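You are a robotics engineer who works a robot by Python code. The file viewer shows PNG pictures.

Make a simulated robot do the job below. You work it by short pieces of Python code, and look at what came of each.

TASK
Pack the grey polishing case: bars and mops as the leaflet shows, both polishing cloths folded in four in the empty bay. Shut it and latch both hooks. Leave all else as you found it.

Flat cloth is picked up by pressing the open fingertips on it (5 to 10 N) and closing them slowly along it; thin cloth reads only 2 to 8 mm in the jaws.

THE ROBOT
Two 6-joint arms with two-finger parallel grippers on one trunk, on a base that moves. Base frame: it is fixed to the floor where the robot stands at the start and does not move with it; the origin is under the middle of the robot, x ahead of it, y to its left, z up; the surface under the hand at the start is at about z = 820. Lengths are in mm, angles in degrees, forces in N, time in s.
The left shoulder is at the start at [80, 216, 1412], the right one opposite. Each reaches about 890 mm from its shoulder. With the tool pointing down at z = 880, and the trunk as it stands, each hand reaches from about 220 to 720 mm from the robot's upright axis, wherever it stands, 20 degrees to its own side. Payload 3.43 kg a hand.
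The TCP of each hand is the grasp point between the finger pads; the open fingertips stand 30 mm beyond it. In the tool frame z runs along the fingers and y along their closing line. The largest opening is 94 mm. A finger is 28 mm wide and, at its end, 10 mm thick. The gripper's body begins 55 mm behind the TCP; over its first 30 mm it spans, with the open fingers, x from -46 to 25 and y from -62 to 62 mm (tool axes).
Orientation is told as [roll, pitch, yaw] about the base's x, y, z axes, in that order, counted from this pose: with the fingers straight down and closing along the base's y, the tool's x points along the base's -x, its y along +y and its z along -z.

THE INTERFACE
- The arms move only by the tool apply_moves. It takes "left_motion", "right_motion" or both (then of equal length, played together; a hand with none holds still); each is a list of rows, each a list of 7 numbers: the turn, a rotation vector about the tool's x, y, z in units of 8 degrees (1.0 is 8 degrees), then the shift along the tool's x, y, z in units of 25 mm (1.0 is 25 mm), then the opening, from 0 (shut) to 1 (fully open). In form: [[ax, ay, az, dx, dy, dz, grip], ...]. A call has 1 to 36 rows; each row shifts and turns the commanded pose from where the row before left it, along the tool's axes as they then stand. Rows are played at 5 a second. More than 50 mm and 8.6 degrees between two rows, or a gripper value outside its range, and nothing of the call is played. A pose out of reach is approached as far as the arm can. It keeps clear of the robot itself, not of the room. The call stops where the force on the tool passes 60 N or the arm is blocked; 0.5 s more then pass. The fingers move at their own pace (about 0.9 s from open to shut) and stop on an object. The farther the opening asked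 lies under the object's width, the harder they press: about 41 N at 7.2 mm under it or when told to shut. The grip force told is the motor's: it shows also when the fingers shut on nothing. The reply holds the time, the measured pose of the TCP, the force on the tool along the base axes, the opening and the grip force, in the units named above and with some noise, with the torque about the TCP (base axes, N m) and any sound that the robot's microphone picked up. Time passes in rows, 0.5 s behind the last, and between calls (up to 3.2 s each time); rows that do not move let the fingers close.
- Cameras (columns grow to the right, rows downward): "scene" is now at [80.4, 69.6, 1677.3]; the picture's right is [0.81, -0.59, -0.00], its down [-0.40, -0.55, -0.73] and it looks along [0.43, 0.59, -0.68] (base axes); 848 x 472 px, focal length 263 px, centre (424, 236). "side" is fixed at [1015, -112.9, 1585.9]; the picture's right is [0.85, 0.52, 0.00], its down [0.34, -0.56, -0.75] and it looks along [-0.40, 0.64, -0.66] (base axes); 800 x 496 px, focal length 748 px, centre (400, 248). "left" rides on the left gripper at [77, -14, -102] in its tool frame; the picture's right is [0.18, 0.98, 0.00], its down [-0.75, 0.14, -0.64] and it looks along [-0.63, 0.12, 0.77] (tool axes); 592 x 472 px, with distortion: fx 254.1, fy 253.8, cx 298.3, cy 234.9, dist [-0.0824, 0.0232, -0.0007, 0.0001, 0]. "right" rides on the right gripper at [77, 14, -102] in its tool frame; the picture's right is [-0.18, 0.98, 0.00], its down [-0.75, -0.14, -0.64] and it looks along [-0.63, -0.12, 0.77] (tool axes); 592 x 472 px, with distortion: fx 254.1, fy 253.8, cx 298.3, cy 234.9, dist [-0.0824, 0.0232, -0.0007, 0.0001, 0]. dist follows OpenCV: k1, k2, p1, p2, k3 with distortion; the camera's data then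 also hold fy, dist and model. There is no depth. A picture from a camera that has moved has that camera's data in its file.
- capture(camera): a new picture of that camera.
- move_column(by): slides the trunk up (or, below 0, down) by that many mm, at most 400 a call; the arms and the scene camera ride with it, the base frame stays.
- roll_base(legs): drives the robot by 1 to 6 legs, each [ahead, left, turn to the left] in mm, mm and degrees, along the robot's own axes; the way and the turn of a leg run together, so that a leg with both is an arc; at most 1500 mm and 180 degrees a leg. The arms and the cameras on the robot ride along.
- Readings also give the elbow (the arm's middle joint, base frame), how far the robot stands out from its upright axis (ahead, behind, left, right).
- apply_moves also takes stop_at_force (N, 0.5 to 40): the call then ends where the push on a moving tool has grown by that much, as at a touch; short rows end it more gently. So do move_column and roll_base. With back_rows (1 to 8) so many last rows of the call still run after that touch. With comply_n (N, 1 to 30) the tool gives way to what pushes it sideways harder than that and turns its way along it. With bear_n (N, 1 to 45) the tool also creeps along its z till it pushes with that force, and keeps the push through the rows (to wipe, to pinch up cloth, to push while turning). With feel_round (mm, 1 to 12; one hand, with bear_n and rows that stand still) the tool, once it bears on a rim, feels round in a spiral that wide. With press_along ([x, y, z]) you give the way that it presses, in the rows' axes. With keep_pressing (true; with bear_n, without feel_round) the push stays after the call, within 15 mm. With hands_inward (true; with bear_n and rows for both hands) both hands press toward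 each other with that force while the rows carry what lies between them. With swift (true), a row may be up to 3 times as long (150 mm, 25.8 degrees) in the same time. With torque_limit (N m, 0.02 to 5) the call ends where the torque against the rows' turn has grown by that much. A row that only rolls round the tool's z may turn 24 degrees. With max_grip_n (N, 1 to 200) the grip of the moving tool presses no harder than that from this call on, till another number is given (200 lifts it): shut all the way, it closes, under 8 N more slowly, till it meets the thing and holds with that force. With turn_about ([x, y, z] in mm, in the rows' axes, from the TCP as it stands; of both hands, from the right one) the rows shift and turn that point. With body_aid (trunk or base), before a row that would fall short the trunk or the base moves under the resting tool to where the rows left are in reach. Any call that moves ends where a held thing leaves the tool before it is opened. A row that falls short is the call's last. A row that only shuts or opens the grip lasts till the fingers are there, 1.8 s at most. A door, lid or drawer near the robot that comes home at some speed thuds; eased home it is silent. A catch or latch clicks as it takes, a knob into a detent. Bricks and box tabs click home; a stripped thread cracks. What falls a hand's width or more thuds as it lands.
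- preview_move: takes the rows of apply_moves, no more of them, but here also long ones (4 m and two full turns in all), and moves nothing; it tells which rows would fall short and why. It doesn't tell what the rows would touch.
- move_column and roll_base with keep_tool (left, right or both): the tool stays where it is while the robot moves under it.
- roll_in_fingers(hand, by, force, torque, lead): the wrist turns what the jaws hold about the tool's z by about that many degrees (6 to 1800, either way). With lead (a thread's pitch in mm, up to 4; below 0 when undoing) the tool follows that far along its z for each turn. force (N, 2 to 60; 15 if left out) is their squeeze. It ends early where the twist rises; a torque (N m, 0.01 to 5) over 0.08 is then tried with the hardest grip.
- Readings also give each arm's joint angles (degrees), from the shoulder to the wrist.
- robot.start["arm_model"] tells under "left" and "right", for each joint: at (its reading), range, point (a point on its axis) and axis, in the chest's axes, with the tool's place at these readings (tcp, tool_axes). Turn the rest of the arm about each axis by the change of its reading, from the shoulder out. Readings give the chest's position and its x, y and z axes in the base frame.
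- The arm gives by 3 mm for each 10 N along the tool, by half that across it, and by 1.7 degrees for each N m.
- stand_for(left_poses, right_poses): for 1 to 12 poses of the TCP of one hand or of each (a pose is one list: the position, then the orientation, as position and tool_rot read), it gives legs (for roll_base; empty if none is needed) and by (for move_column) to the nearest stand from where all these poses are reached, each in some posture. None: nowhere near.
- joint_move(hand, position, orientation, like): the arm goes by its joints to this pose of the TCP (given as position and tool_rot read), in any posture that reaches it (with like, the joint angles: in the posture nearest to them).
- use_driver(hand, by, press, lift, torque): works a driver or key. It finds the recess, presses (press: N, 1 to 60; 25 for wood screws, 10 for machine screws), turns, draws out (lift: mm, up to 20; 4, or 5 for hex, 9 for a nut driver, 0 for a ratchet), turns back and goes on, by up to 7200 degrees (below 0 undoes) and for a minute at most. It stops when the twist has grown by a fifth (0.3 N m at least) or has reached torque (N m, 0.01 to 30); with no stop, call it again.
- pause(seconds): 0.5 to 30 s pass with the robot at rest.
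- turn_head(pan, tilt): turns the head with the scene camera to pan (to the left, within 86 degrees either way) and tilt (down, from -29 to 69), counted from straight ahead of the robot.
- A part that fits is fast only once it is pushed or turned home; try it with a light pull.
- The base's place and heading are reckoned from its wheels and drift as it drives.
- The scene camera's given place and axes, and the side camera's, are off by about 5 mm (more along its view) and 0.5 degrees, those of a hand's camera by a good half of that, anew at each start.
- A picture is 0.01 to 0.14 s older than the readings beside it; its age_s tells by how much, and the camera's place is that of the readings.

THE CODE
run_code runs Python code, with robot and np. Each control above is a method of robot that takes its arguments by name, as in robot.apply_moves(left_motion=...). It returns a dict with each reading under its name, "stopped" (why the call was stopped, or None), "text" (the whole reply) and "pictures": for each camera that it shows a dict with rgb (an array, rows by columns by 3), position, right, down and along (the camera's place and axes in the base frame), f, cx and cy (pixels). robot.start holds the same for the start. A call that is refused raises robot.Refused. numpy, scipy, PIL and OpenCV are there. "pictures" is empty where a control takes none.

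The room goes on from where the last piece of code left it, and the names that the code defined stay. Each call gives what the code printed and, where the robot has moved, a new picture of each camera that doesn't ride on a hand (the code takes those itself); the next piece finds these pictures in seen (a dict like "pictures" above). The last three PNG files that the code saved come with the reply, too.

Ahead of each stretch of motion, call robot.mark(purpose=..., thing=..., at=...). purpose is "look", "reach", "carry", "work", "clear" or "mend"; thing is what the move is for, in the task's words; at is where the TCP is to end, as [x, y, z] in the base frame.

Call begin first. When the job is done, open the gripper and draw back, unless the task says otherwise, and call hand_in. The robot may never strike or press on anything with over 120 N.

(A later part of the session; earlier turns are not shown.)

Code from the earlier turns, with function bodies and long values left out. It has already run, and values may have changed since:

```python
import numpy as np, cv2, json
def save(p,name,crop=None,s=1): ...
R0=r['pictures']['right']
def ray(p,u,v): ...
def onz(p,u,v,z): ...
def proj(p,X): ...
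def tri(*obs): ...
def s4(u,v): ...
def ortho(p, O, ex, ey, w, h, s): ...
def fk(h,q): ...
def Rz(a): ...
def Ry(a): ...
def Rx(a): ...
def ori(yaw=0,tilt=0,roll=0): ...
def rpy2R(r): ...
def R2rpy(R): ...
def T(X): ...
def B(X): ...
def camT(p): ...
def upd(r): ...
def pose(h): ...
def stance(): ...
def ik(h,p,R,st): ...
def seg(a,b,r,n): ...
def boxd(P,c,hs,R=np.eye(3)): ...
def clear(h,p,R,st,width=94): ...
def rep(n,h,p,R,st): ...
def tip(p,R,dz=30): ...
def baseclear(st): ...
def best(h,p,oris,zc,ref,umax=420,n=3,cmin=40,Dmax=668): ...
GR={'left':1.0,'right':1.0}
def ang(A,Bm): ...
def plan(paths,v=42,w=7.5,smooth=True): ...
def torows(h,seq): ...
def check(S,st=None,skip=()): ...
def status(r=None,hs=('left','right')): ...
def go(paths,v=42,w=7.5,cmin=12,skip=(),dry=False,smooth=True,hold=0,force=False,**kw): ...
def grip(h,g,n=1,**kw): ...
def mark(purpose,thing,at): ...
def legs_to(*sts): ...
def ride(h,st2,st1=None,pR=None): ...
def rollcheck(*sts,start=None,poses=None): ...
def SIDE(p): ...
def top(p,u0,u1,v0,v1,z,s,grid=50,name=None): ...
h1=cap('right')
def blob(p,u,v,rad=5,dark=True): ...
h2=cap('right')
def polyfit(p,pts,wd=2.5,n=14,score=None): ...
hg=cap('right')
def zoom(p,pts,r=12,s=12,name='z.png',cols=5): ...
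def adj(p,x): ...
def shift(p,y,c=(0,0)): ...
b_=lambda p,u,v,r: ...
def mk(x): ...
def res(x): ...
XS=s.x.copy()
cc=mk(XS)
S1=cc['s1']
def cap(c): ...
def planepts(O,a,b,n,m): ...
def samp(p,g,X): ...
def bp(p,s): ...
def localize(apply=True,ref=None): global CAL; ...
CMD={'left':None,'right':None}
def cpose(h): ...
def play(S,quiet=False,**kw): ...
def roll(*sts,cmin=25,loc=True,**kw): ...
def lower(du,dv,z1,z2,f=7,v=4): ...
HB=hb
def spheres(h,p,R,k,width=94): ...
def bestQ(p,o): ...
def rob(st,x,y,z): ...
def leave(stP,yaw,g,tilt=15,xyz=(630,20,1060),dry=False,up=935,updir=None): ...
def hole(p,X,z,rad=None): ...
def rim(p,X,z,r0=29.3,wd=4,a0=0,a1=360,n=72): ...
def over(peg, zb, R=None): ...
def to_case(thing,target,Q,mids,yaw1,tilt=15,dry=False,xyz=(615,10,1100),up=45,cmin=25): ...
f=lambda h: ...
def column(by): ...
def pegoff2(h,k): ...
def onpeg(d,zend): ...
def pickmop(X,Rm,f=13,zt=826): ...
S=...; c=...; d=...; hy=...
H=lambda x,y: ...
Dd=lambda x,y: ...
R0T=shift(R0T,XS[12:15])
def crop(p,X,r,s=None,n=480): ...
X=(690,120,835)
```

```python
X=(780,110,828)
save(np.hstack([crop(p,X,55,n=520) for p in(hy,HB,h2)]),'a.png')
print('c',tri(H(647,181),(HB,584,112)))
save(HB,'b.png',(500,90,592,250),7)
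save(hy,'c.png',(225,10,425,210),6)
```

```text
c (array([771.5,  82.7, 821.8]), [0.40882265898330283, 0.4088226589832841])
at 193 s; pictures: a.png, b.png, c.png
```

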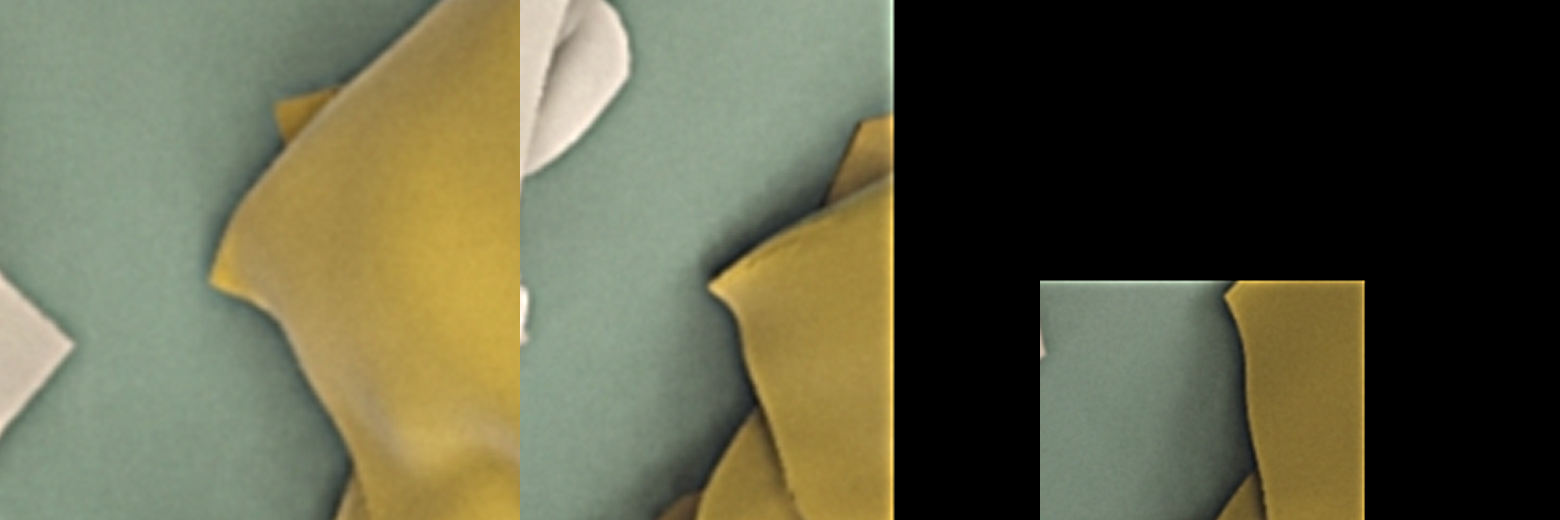

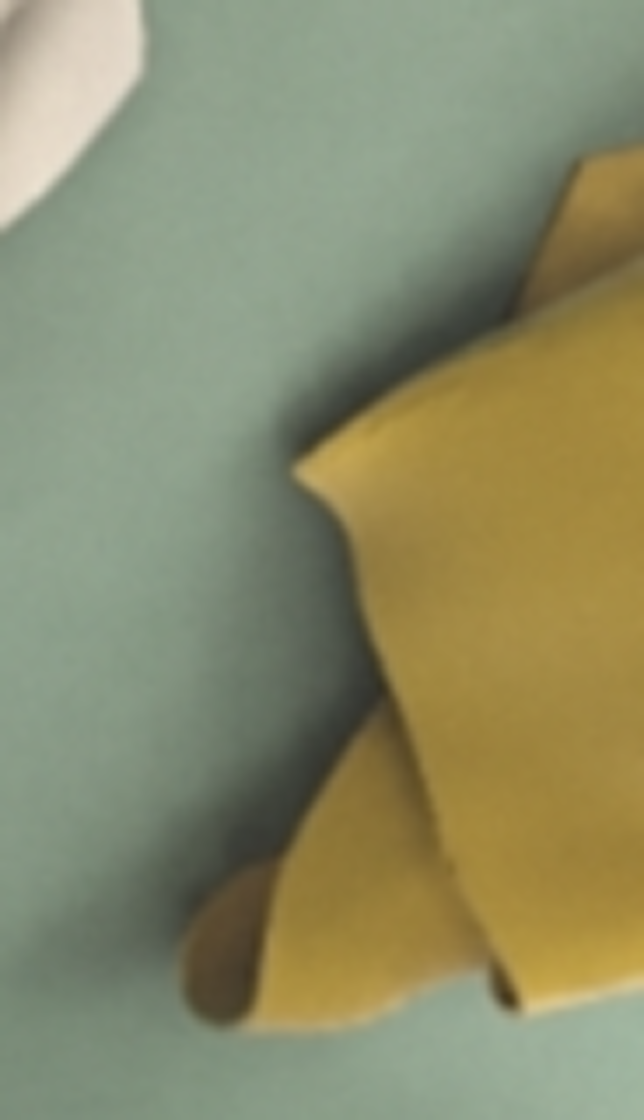

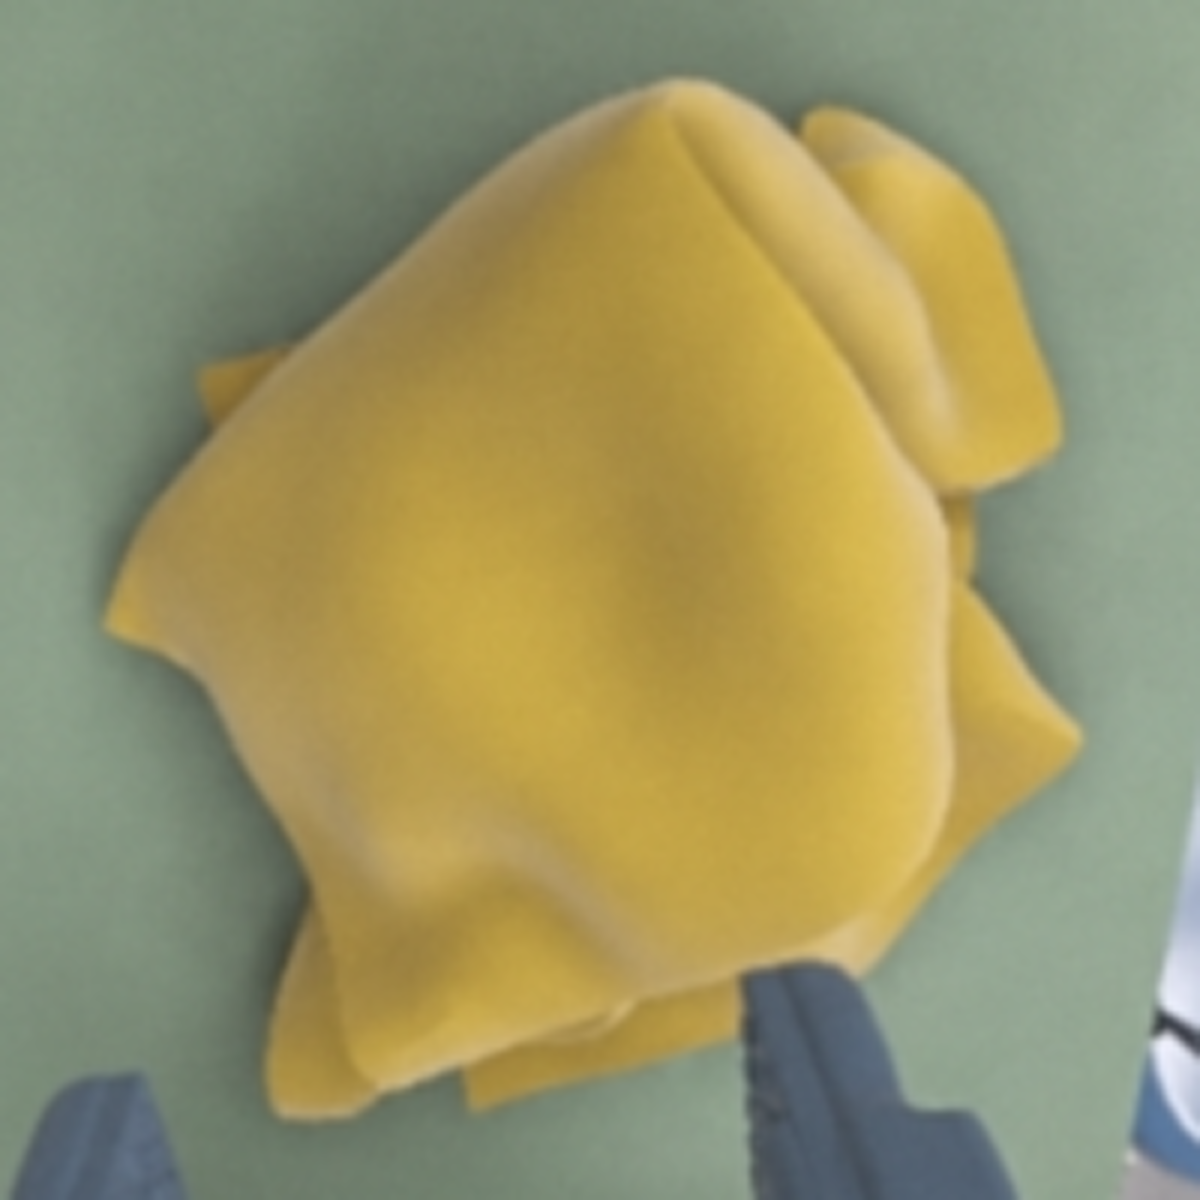

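```python
def aim(z,x):
    z=np.array(z,float);z/=np.linalg.norm(z);x=np.array(x,float);x=x-z*(x@z);x/=np.linalg.norm(x);return np.array([x,np.cross(z,x),z]).T
def pinch(hs,n=9,f=7,to=0):
    rows={h+'_motion':[[0,0,0,0,0,0,GR[h]]]*2+[[0,0,0,0,0,0,float(g)] for g in np.linspace(GR[h],to,n+1)[1:]]+[[0,0,0,0,0,0,to]]*2 for h in hs}
    r=upd(robot.apply_moves(**rows,bear_n=f,max_grip_n=200))
    for h in hs: GR[h]=to;CMD[h]=None
    status(r,hs);return r
mark("reach","yellow polishing cloth",(793,113,851))
r=go({'right':[((793,113,905),ori(90),.39),((793,113,856),ori(90),.39,14)]},v=30)
h_=cap('right');save(h_,'a.png',(130,40,470,300),4)
```

```text
right [793.6 113.2 856.1] [ 0.2 -0.1 90. ] w 36.7 g 0.2 F [ 0.7 -0.8  2.3]
t 195.2 stopped None stance [ 158.4  370.9    1.  1412.3]
  > right joints allow a turn about the tool's z of: [260.0, -70.0]
  > stops so far: 1
at 195 s; pictures: scene, side, a.png
```

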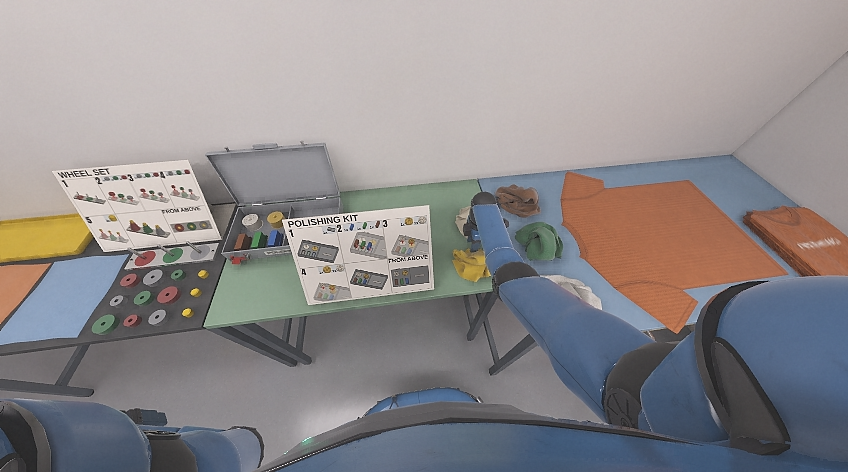

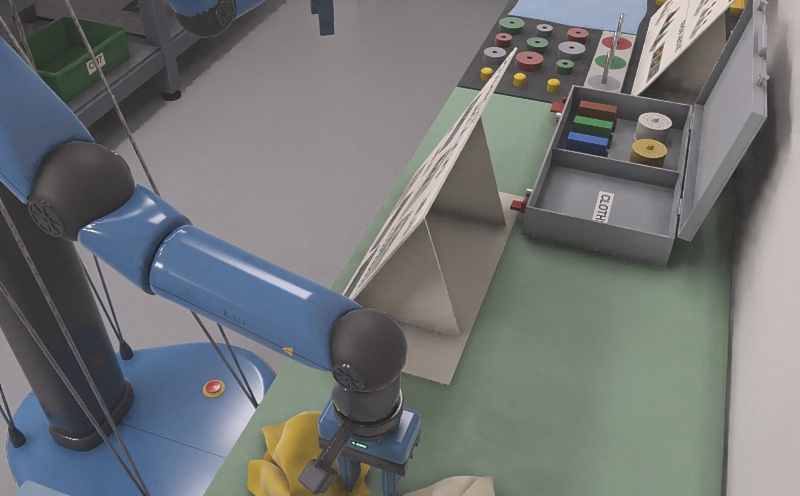

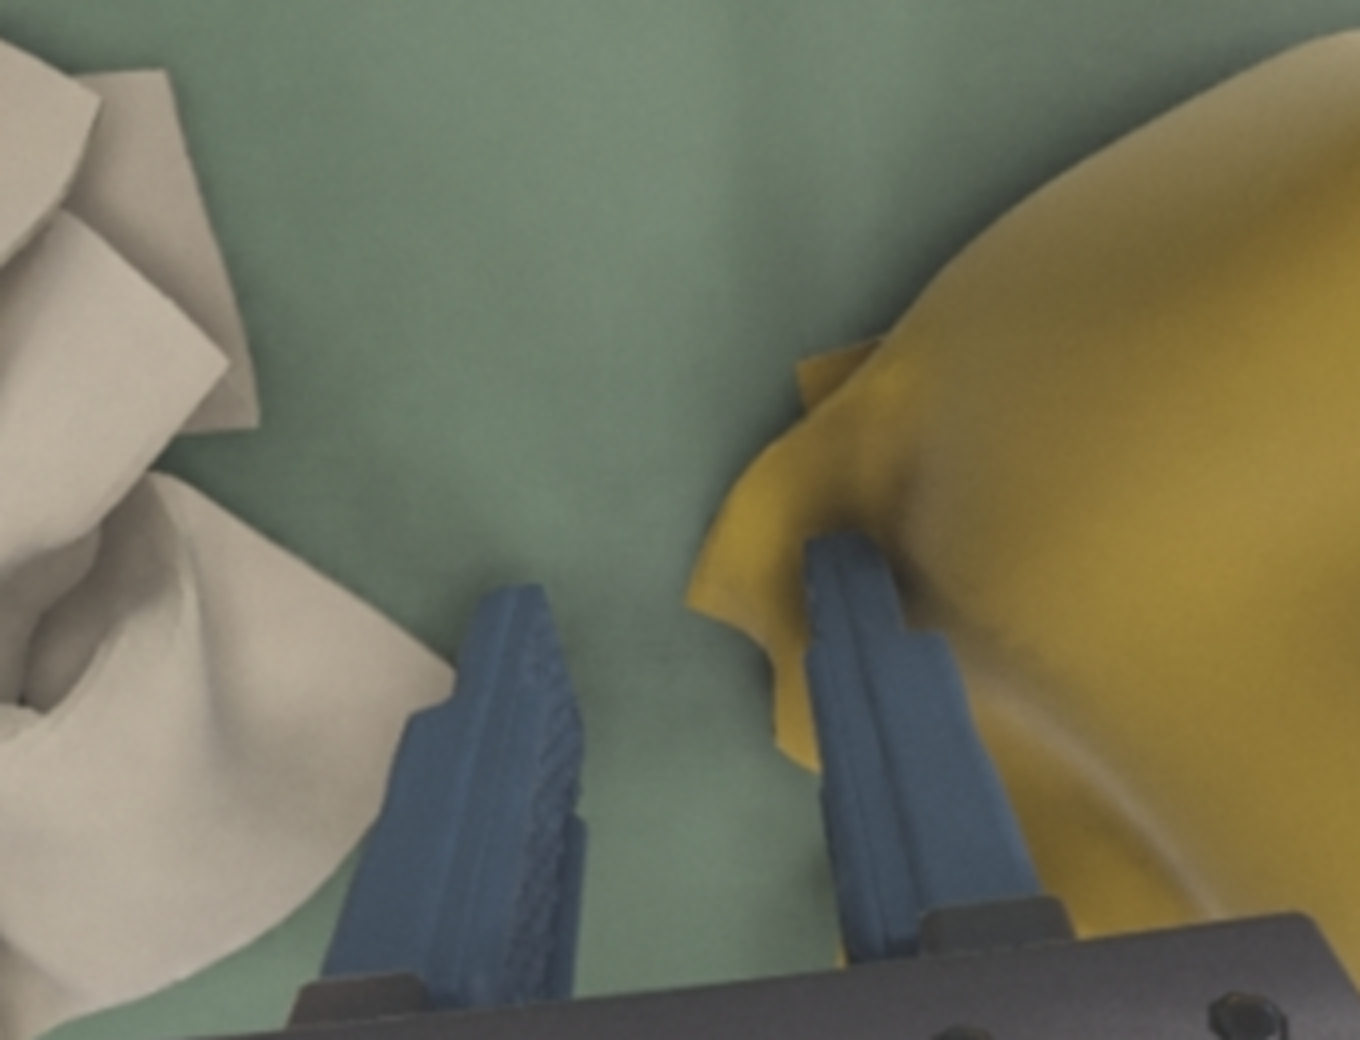

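```python
r=pinch(['right'])
h_=cap('right');save(h_,'a.png',(130,40,470,300),4)
```

```text
right [793.6 114.2 852.8] [-0.3  0.3 90. ] w 0.0 g 31.3 F [ 1.  -0.4  6.4]
t 199.8 stopped None stance [ 157.4  371.1    1.  1412.3]
  > right joints allow a turn about the tool's z of: [260.0, -70.0]
  > stops so far: 1
at 200 s; pictures: scene, side, a.png
```

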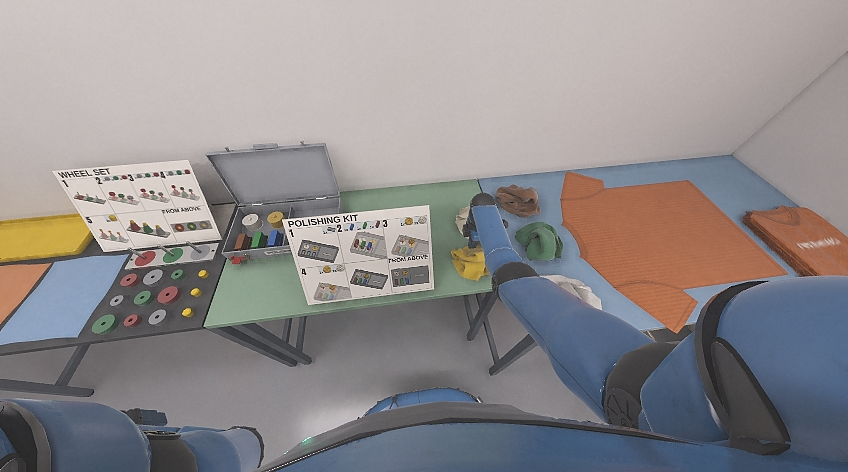

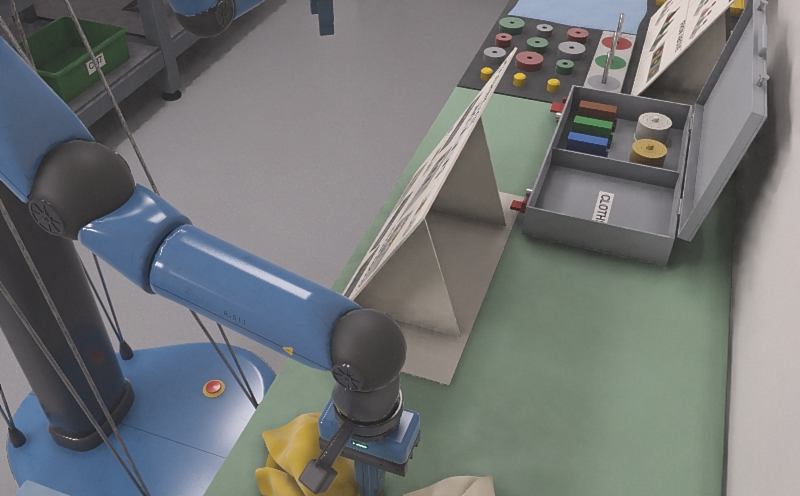

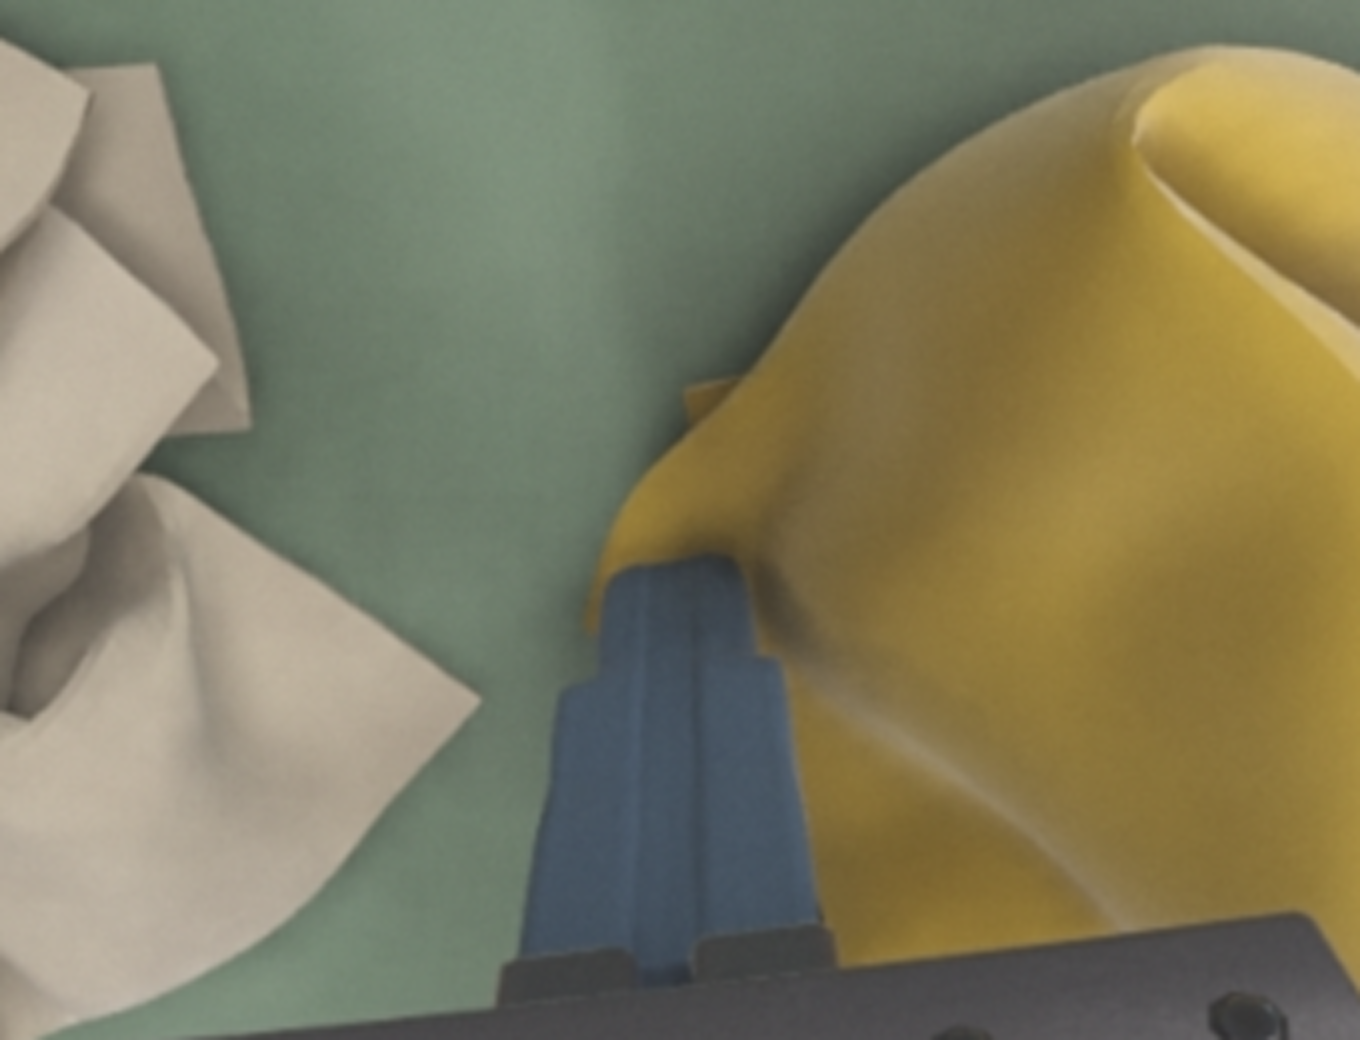

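```python
mark("mend","yellow polishing cloth",(790,113,860))
r=go({'right':[((793.5,114,885),ori(90),0,25),((785,113,925),ori(0),.55)]})
hy2=cap('right');save(hy2,'a.png',(110,0,490,300),4)
d=cap('side');save(d,'b.png',(235,395,435,496),7)
```

```text
right [785.1 112.3 922.2] [ 0.4  0.1 -0.2] w 51.0 g 0.0 F [ 1.9  1.5 -1.3]
t 203.4 stopped None stance [ 158.5  370.7    1.  1412.3]
  > right joints allow a turn about the tool's z of: [170.0, -160.0]
  > stops so far: 1
at 203 s; pictures: scene, side, a.png, b.png
```

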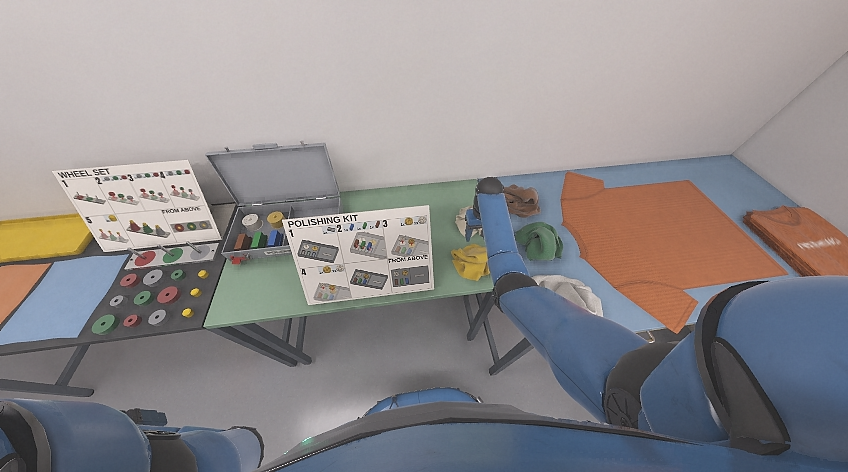

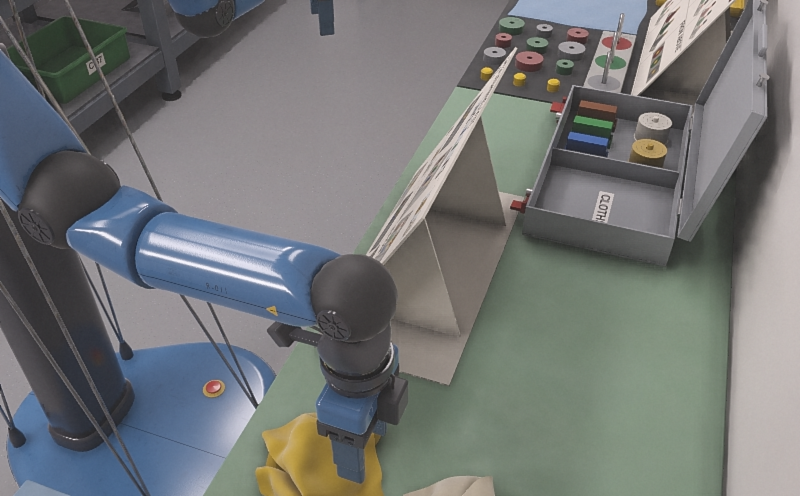

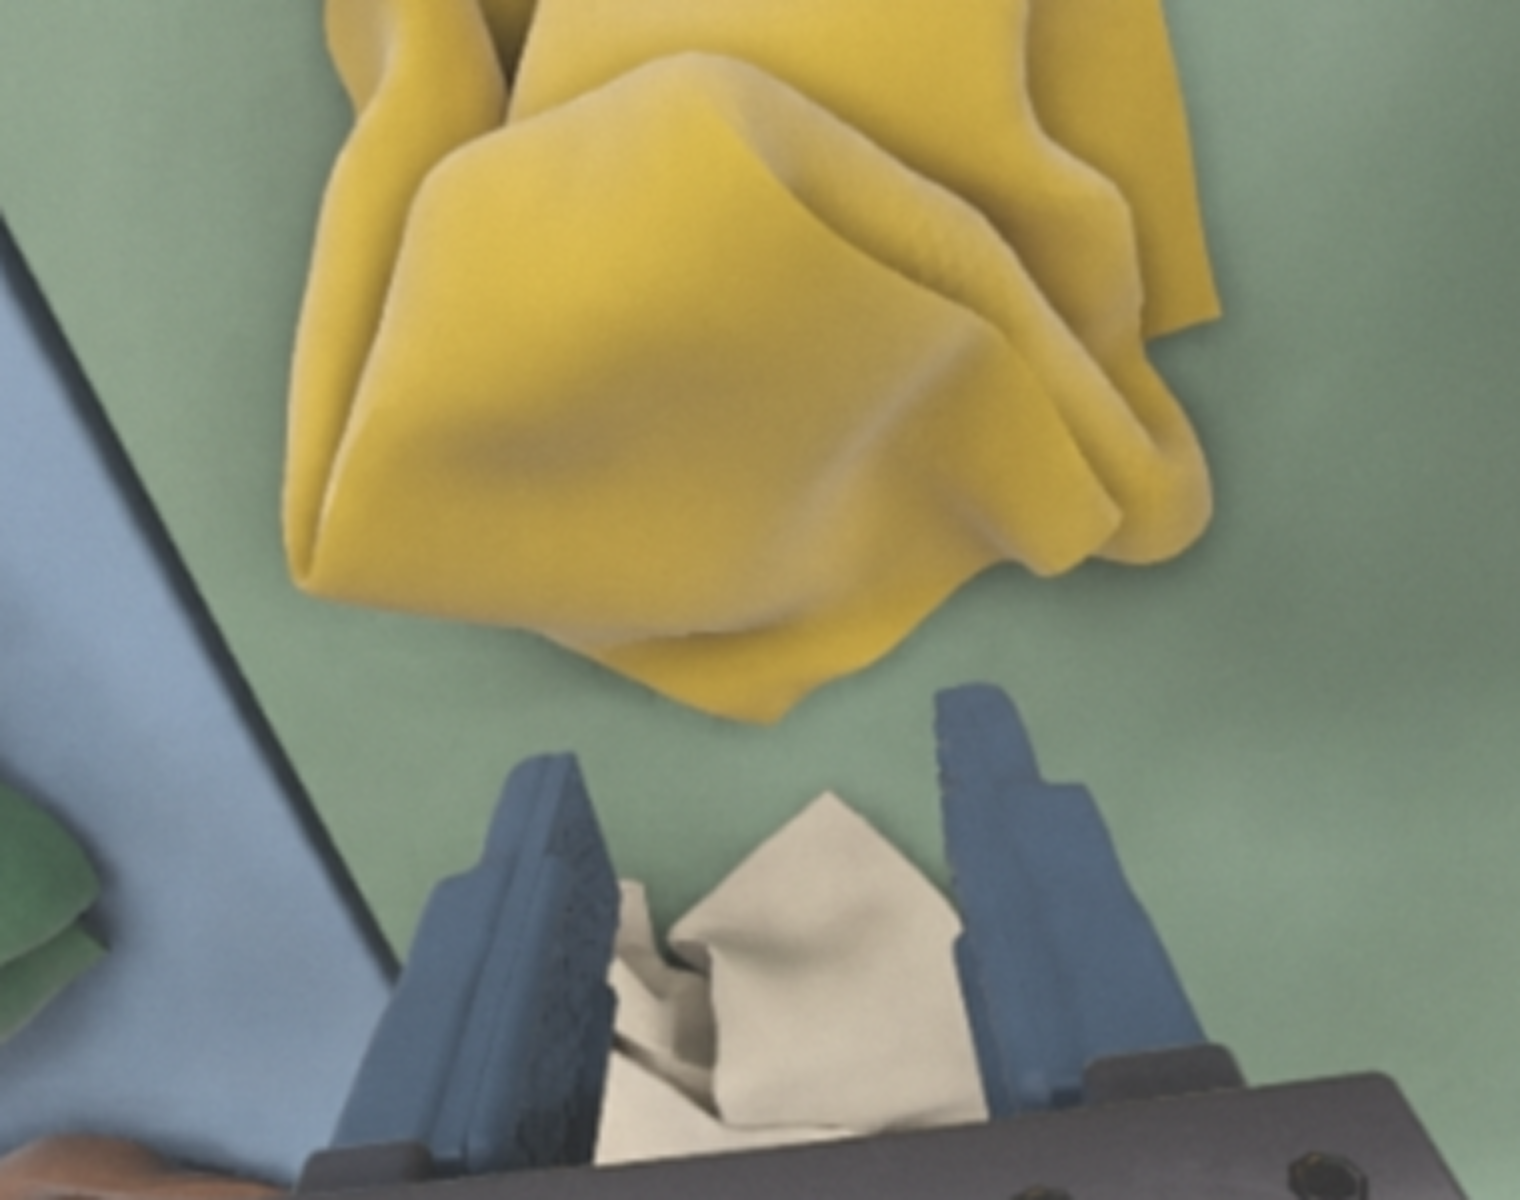

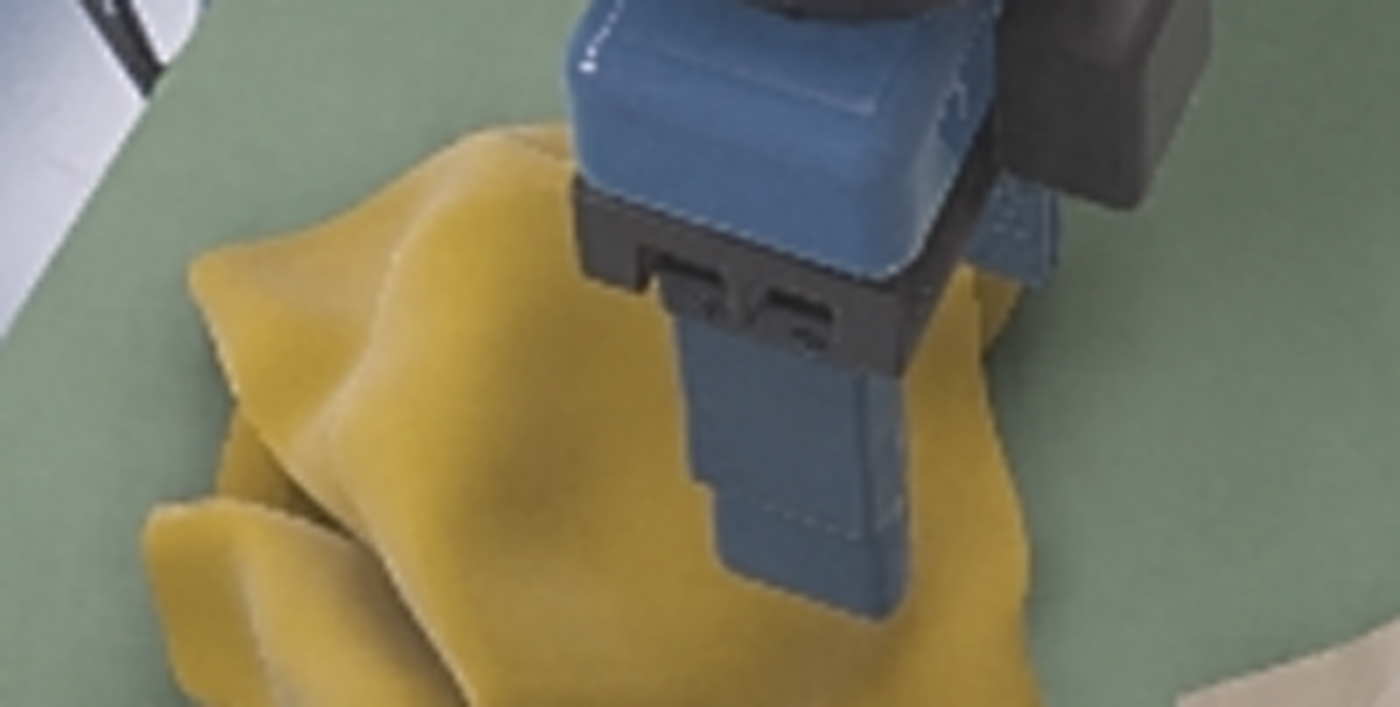

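```python
H2=lambda x,y:(hy2,110+(x+.5)/4-.5,(y+.5)/4-.5)
print([onz(*H2(*q),823) for q in[(1221,317),(1165,0),(1148,340)]],[onz(*H2(*q),840) for q in[(1142,300),(1120,190),(1030,110),(1210,500),(1150,360)]])
top(hy2,680,830,60,240,825,7,grid=10,name='a.png');
```

```text
[array([750.2, 204.2, 823. ]), array([704.6, 192.5, 823. ]), array([751.8, 191.3, 823. ])] [array([742.2, 184.8, 840. ]), array([726.6, 181.1, 840. ]), array([714.3, 167.9, 840. ]), array([776.4, 197.9, 840. ]), array([751.4, 186.3, 840. ])]
at 203 s; pictures: a.png
```

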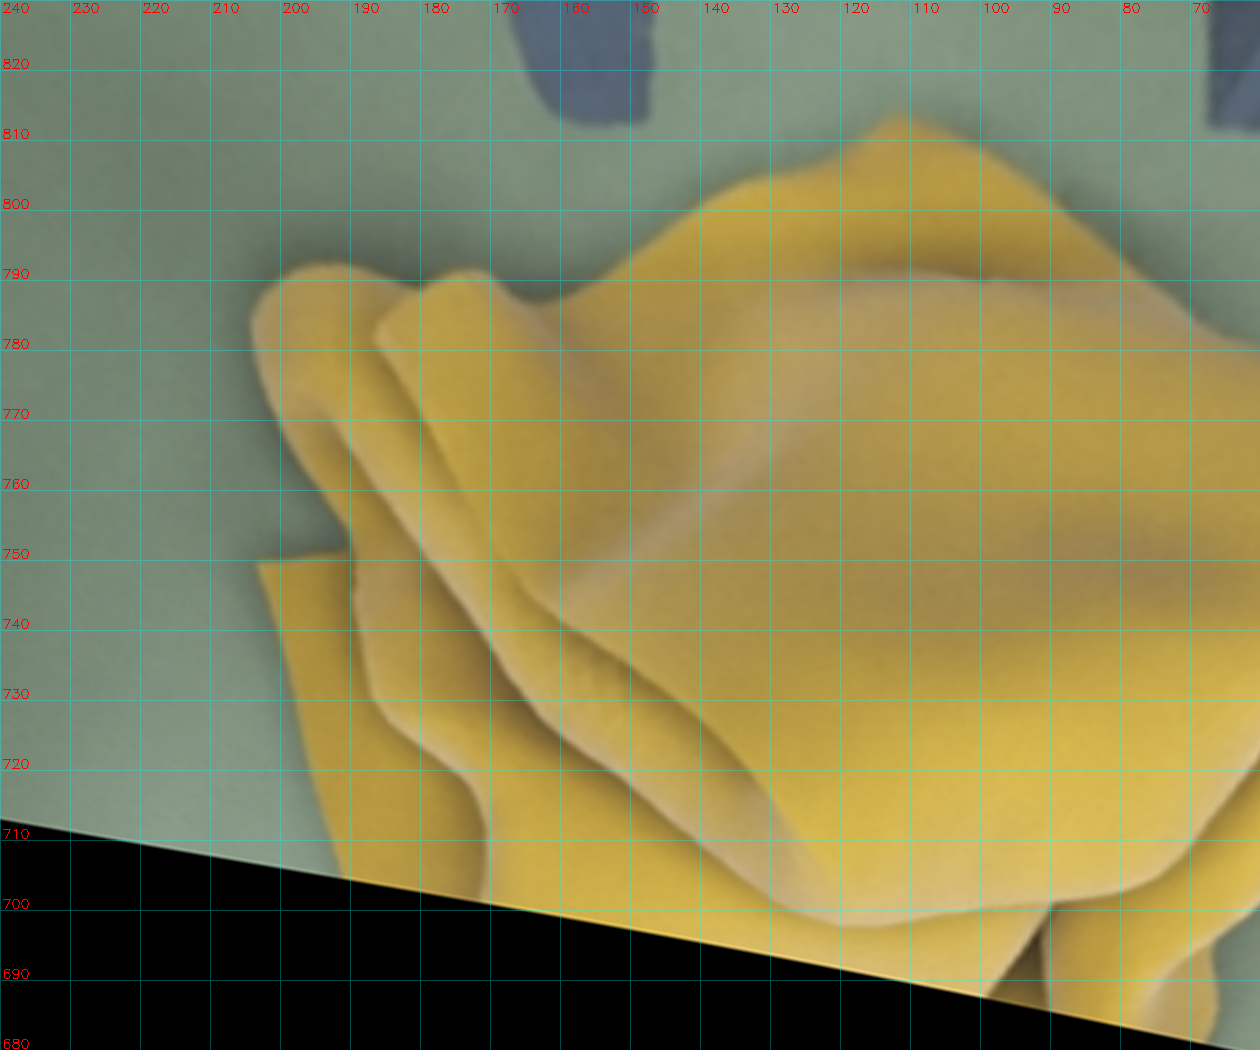

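```python
Ra=ori(104.6)
mark("reach","yellow polishing cloth",(715.8,193,852))
r=go({'right':[((716,200,915),Ra,.43),((716,199,872),Ra,.43,20),((715.8,192.5,856),Ra,.43,10)]})
h_=cap('right');save(h_,'a.png',(130,40,470,300),4)
```

```text
right [715.4 192.  853.8] [  0.3  -0.1 104.5] w 40.0 g 0.1 F [1.6 0.5 1.4]
t 207.7 stopped None stance [ 158.4  370.9    1.  1412.3]
  > right joints allow a turn about the tool's z of: [270.0, -70.0]
  > stops so far: 1
at 208 s; pictures: scene, side, a.png
```

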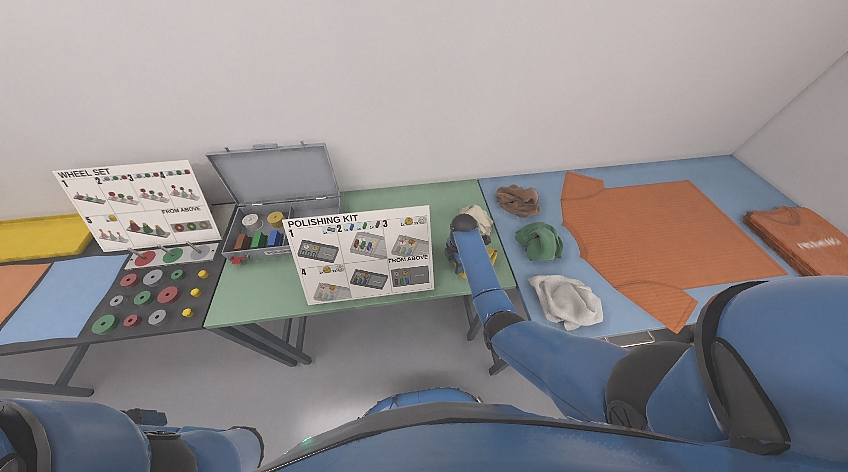

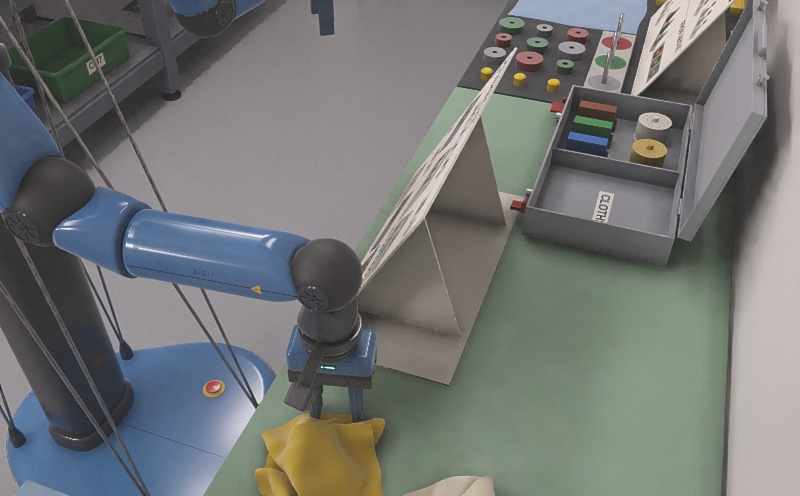

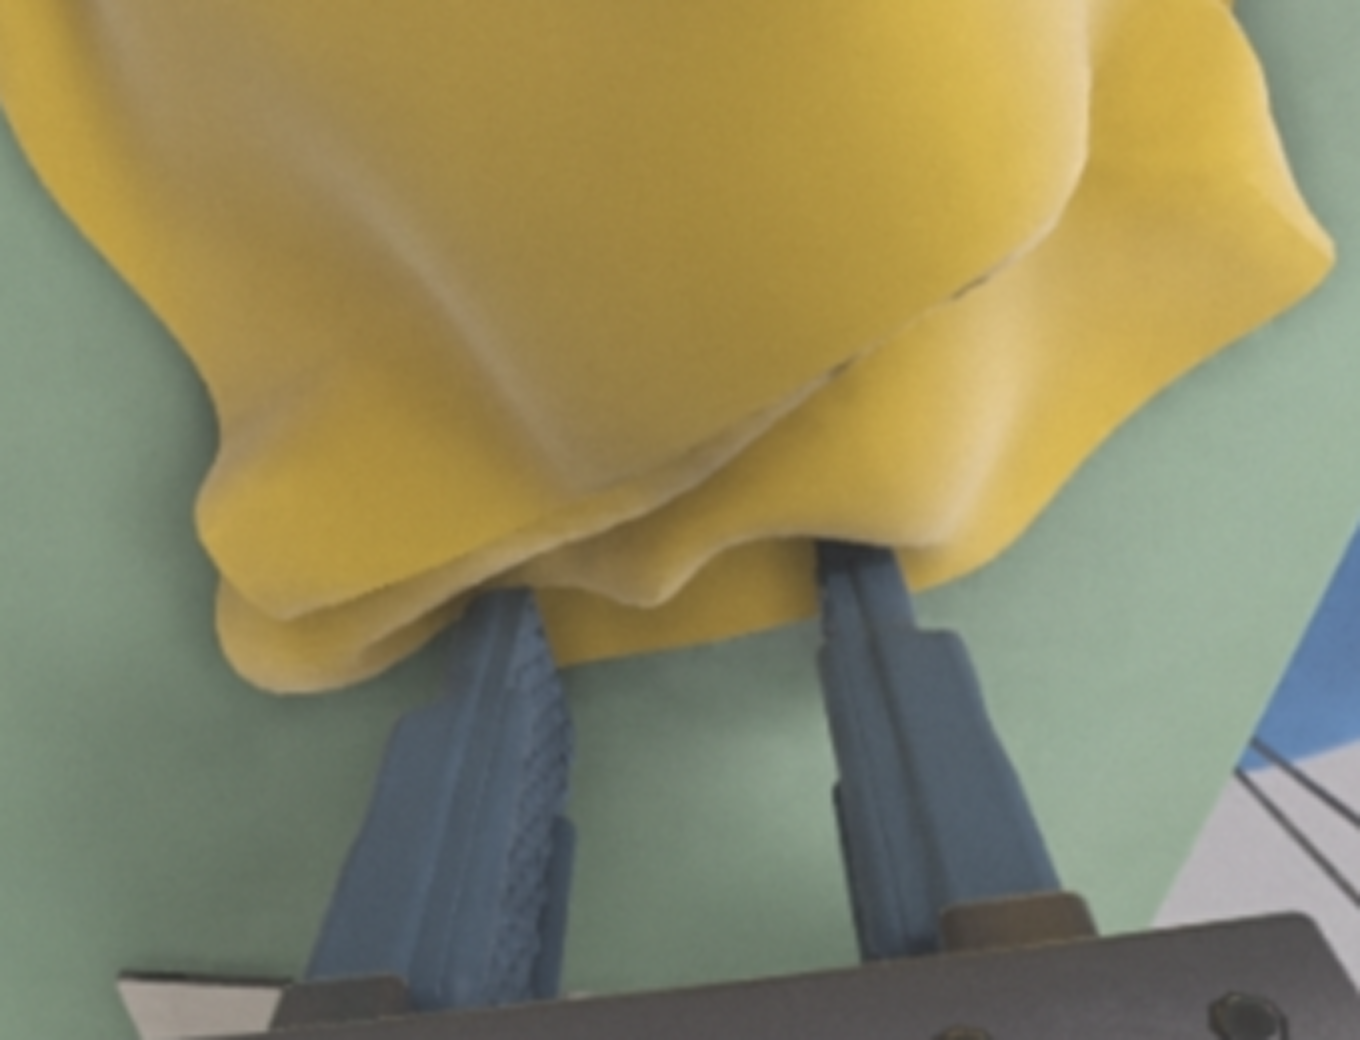

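```python
r=pinch(['right'],f=8)
h_=cap('right');save(h_,'a.png',(130,40,470,300),4)
```

```text
right [716.5 192.  852.2] [  0.   -0.3 104.8] w 1.4 g 41.3 F [0.3 0.5 8.5]
t 213.1 stopped None stance [ 157.2  371.4    1.  1412.3]
  > right joints allow a turn about the tool's z of: [270.0, -70.0]
  > stops so far: 1
at 213 s; pictures: scene, side, a.png
```

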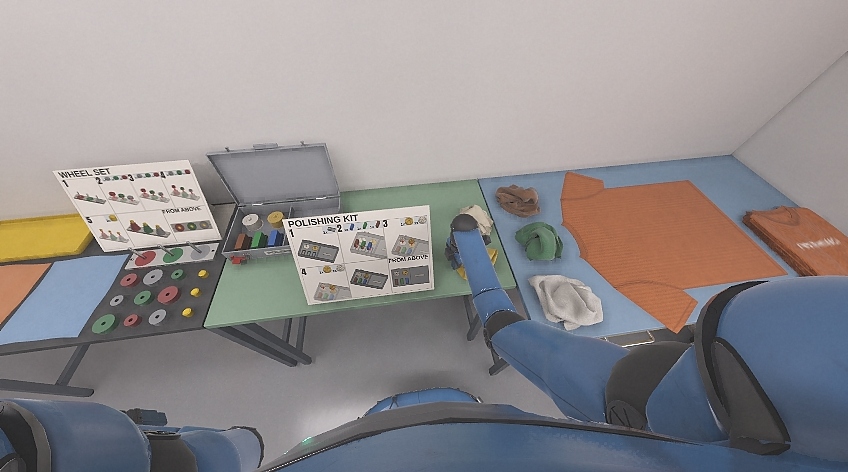

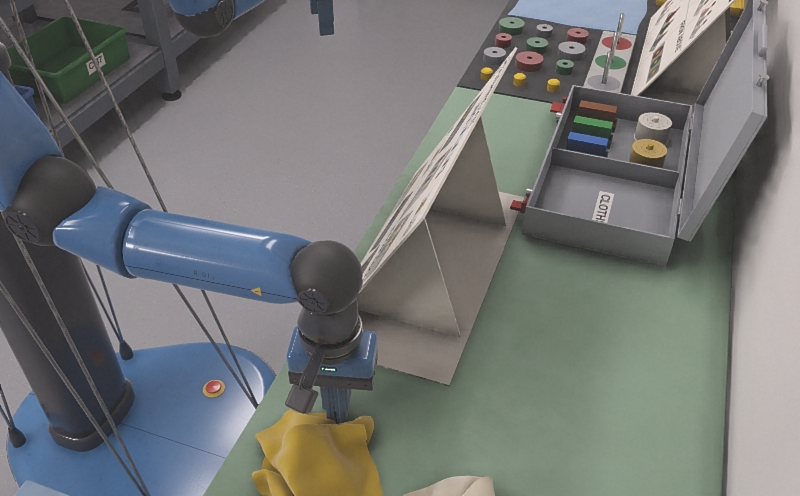

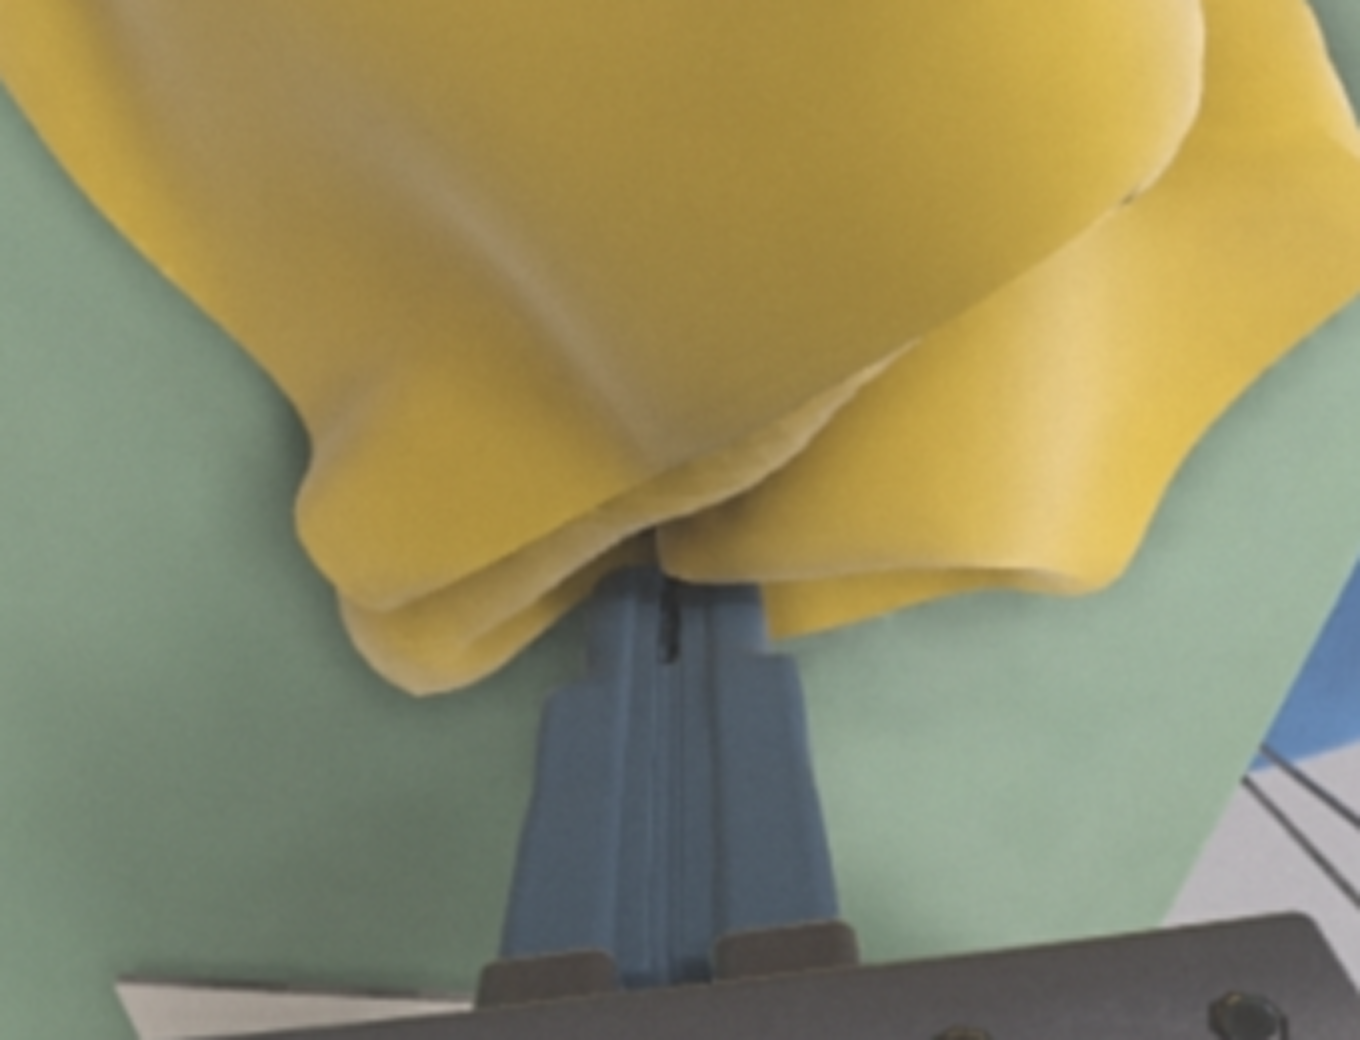

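```python
def fw(t,side,az=0,lean=0):
    """fingers tilted t forward (azimuth az), leaning toward +v by lean; camera on side (+1 left, -1 right)"""
    Q=Rz(az)@Ry(-t)@Rx(lean);return Q@aim((0,0,-1),(0,side,0))
mark("carry","yellow polishing cloth",(690,165,1240))
S=go({'right':[((716,190,900),Ra,0,20),((705,165,1080),fw(20,-1),0),((690,160,1240),fw(55,-1),0)]},v=32,dry=True)
c=check(S)['right']
if not c['bad']:
    play(S);s_=cap('scene');save(s_,'a.png',(380,100,580,330),5);h_=cap('right');save(h_,'b.png',None,2)
```

```text
check {'right': {'rows': 16, 'clear': (42, 'leaflet', 2), 'D': 592, 'bad': []}}
right [ 690.3  159.8 1236.2] [-54.5   0.1  89.8] w 1.4 g 40.9 F [ 2.1 -0.6 -1.5]
t 217.5 stopped None stance [ 158.5  370.8    1.  1412.3]
  > right joints allow a turn about the tool's z of: [260.0, -80.0]
  > stops so far: 1
at 220 s; pictures: scene, side, a.png, b.png
```

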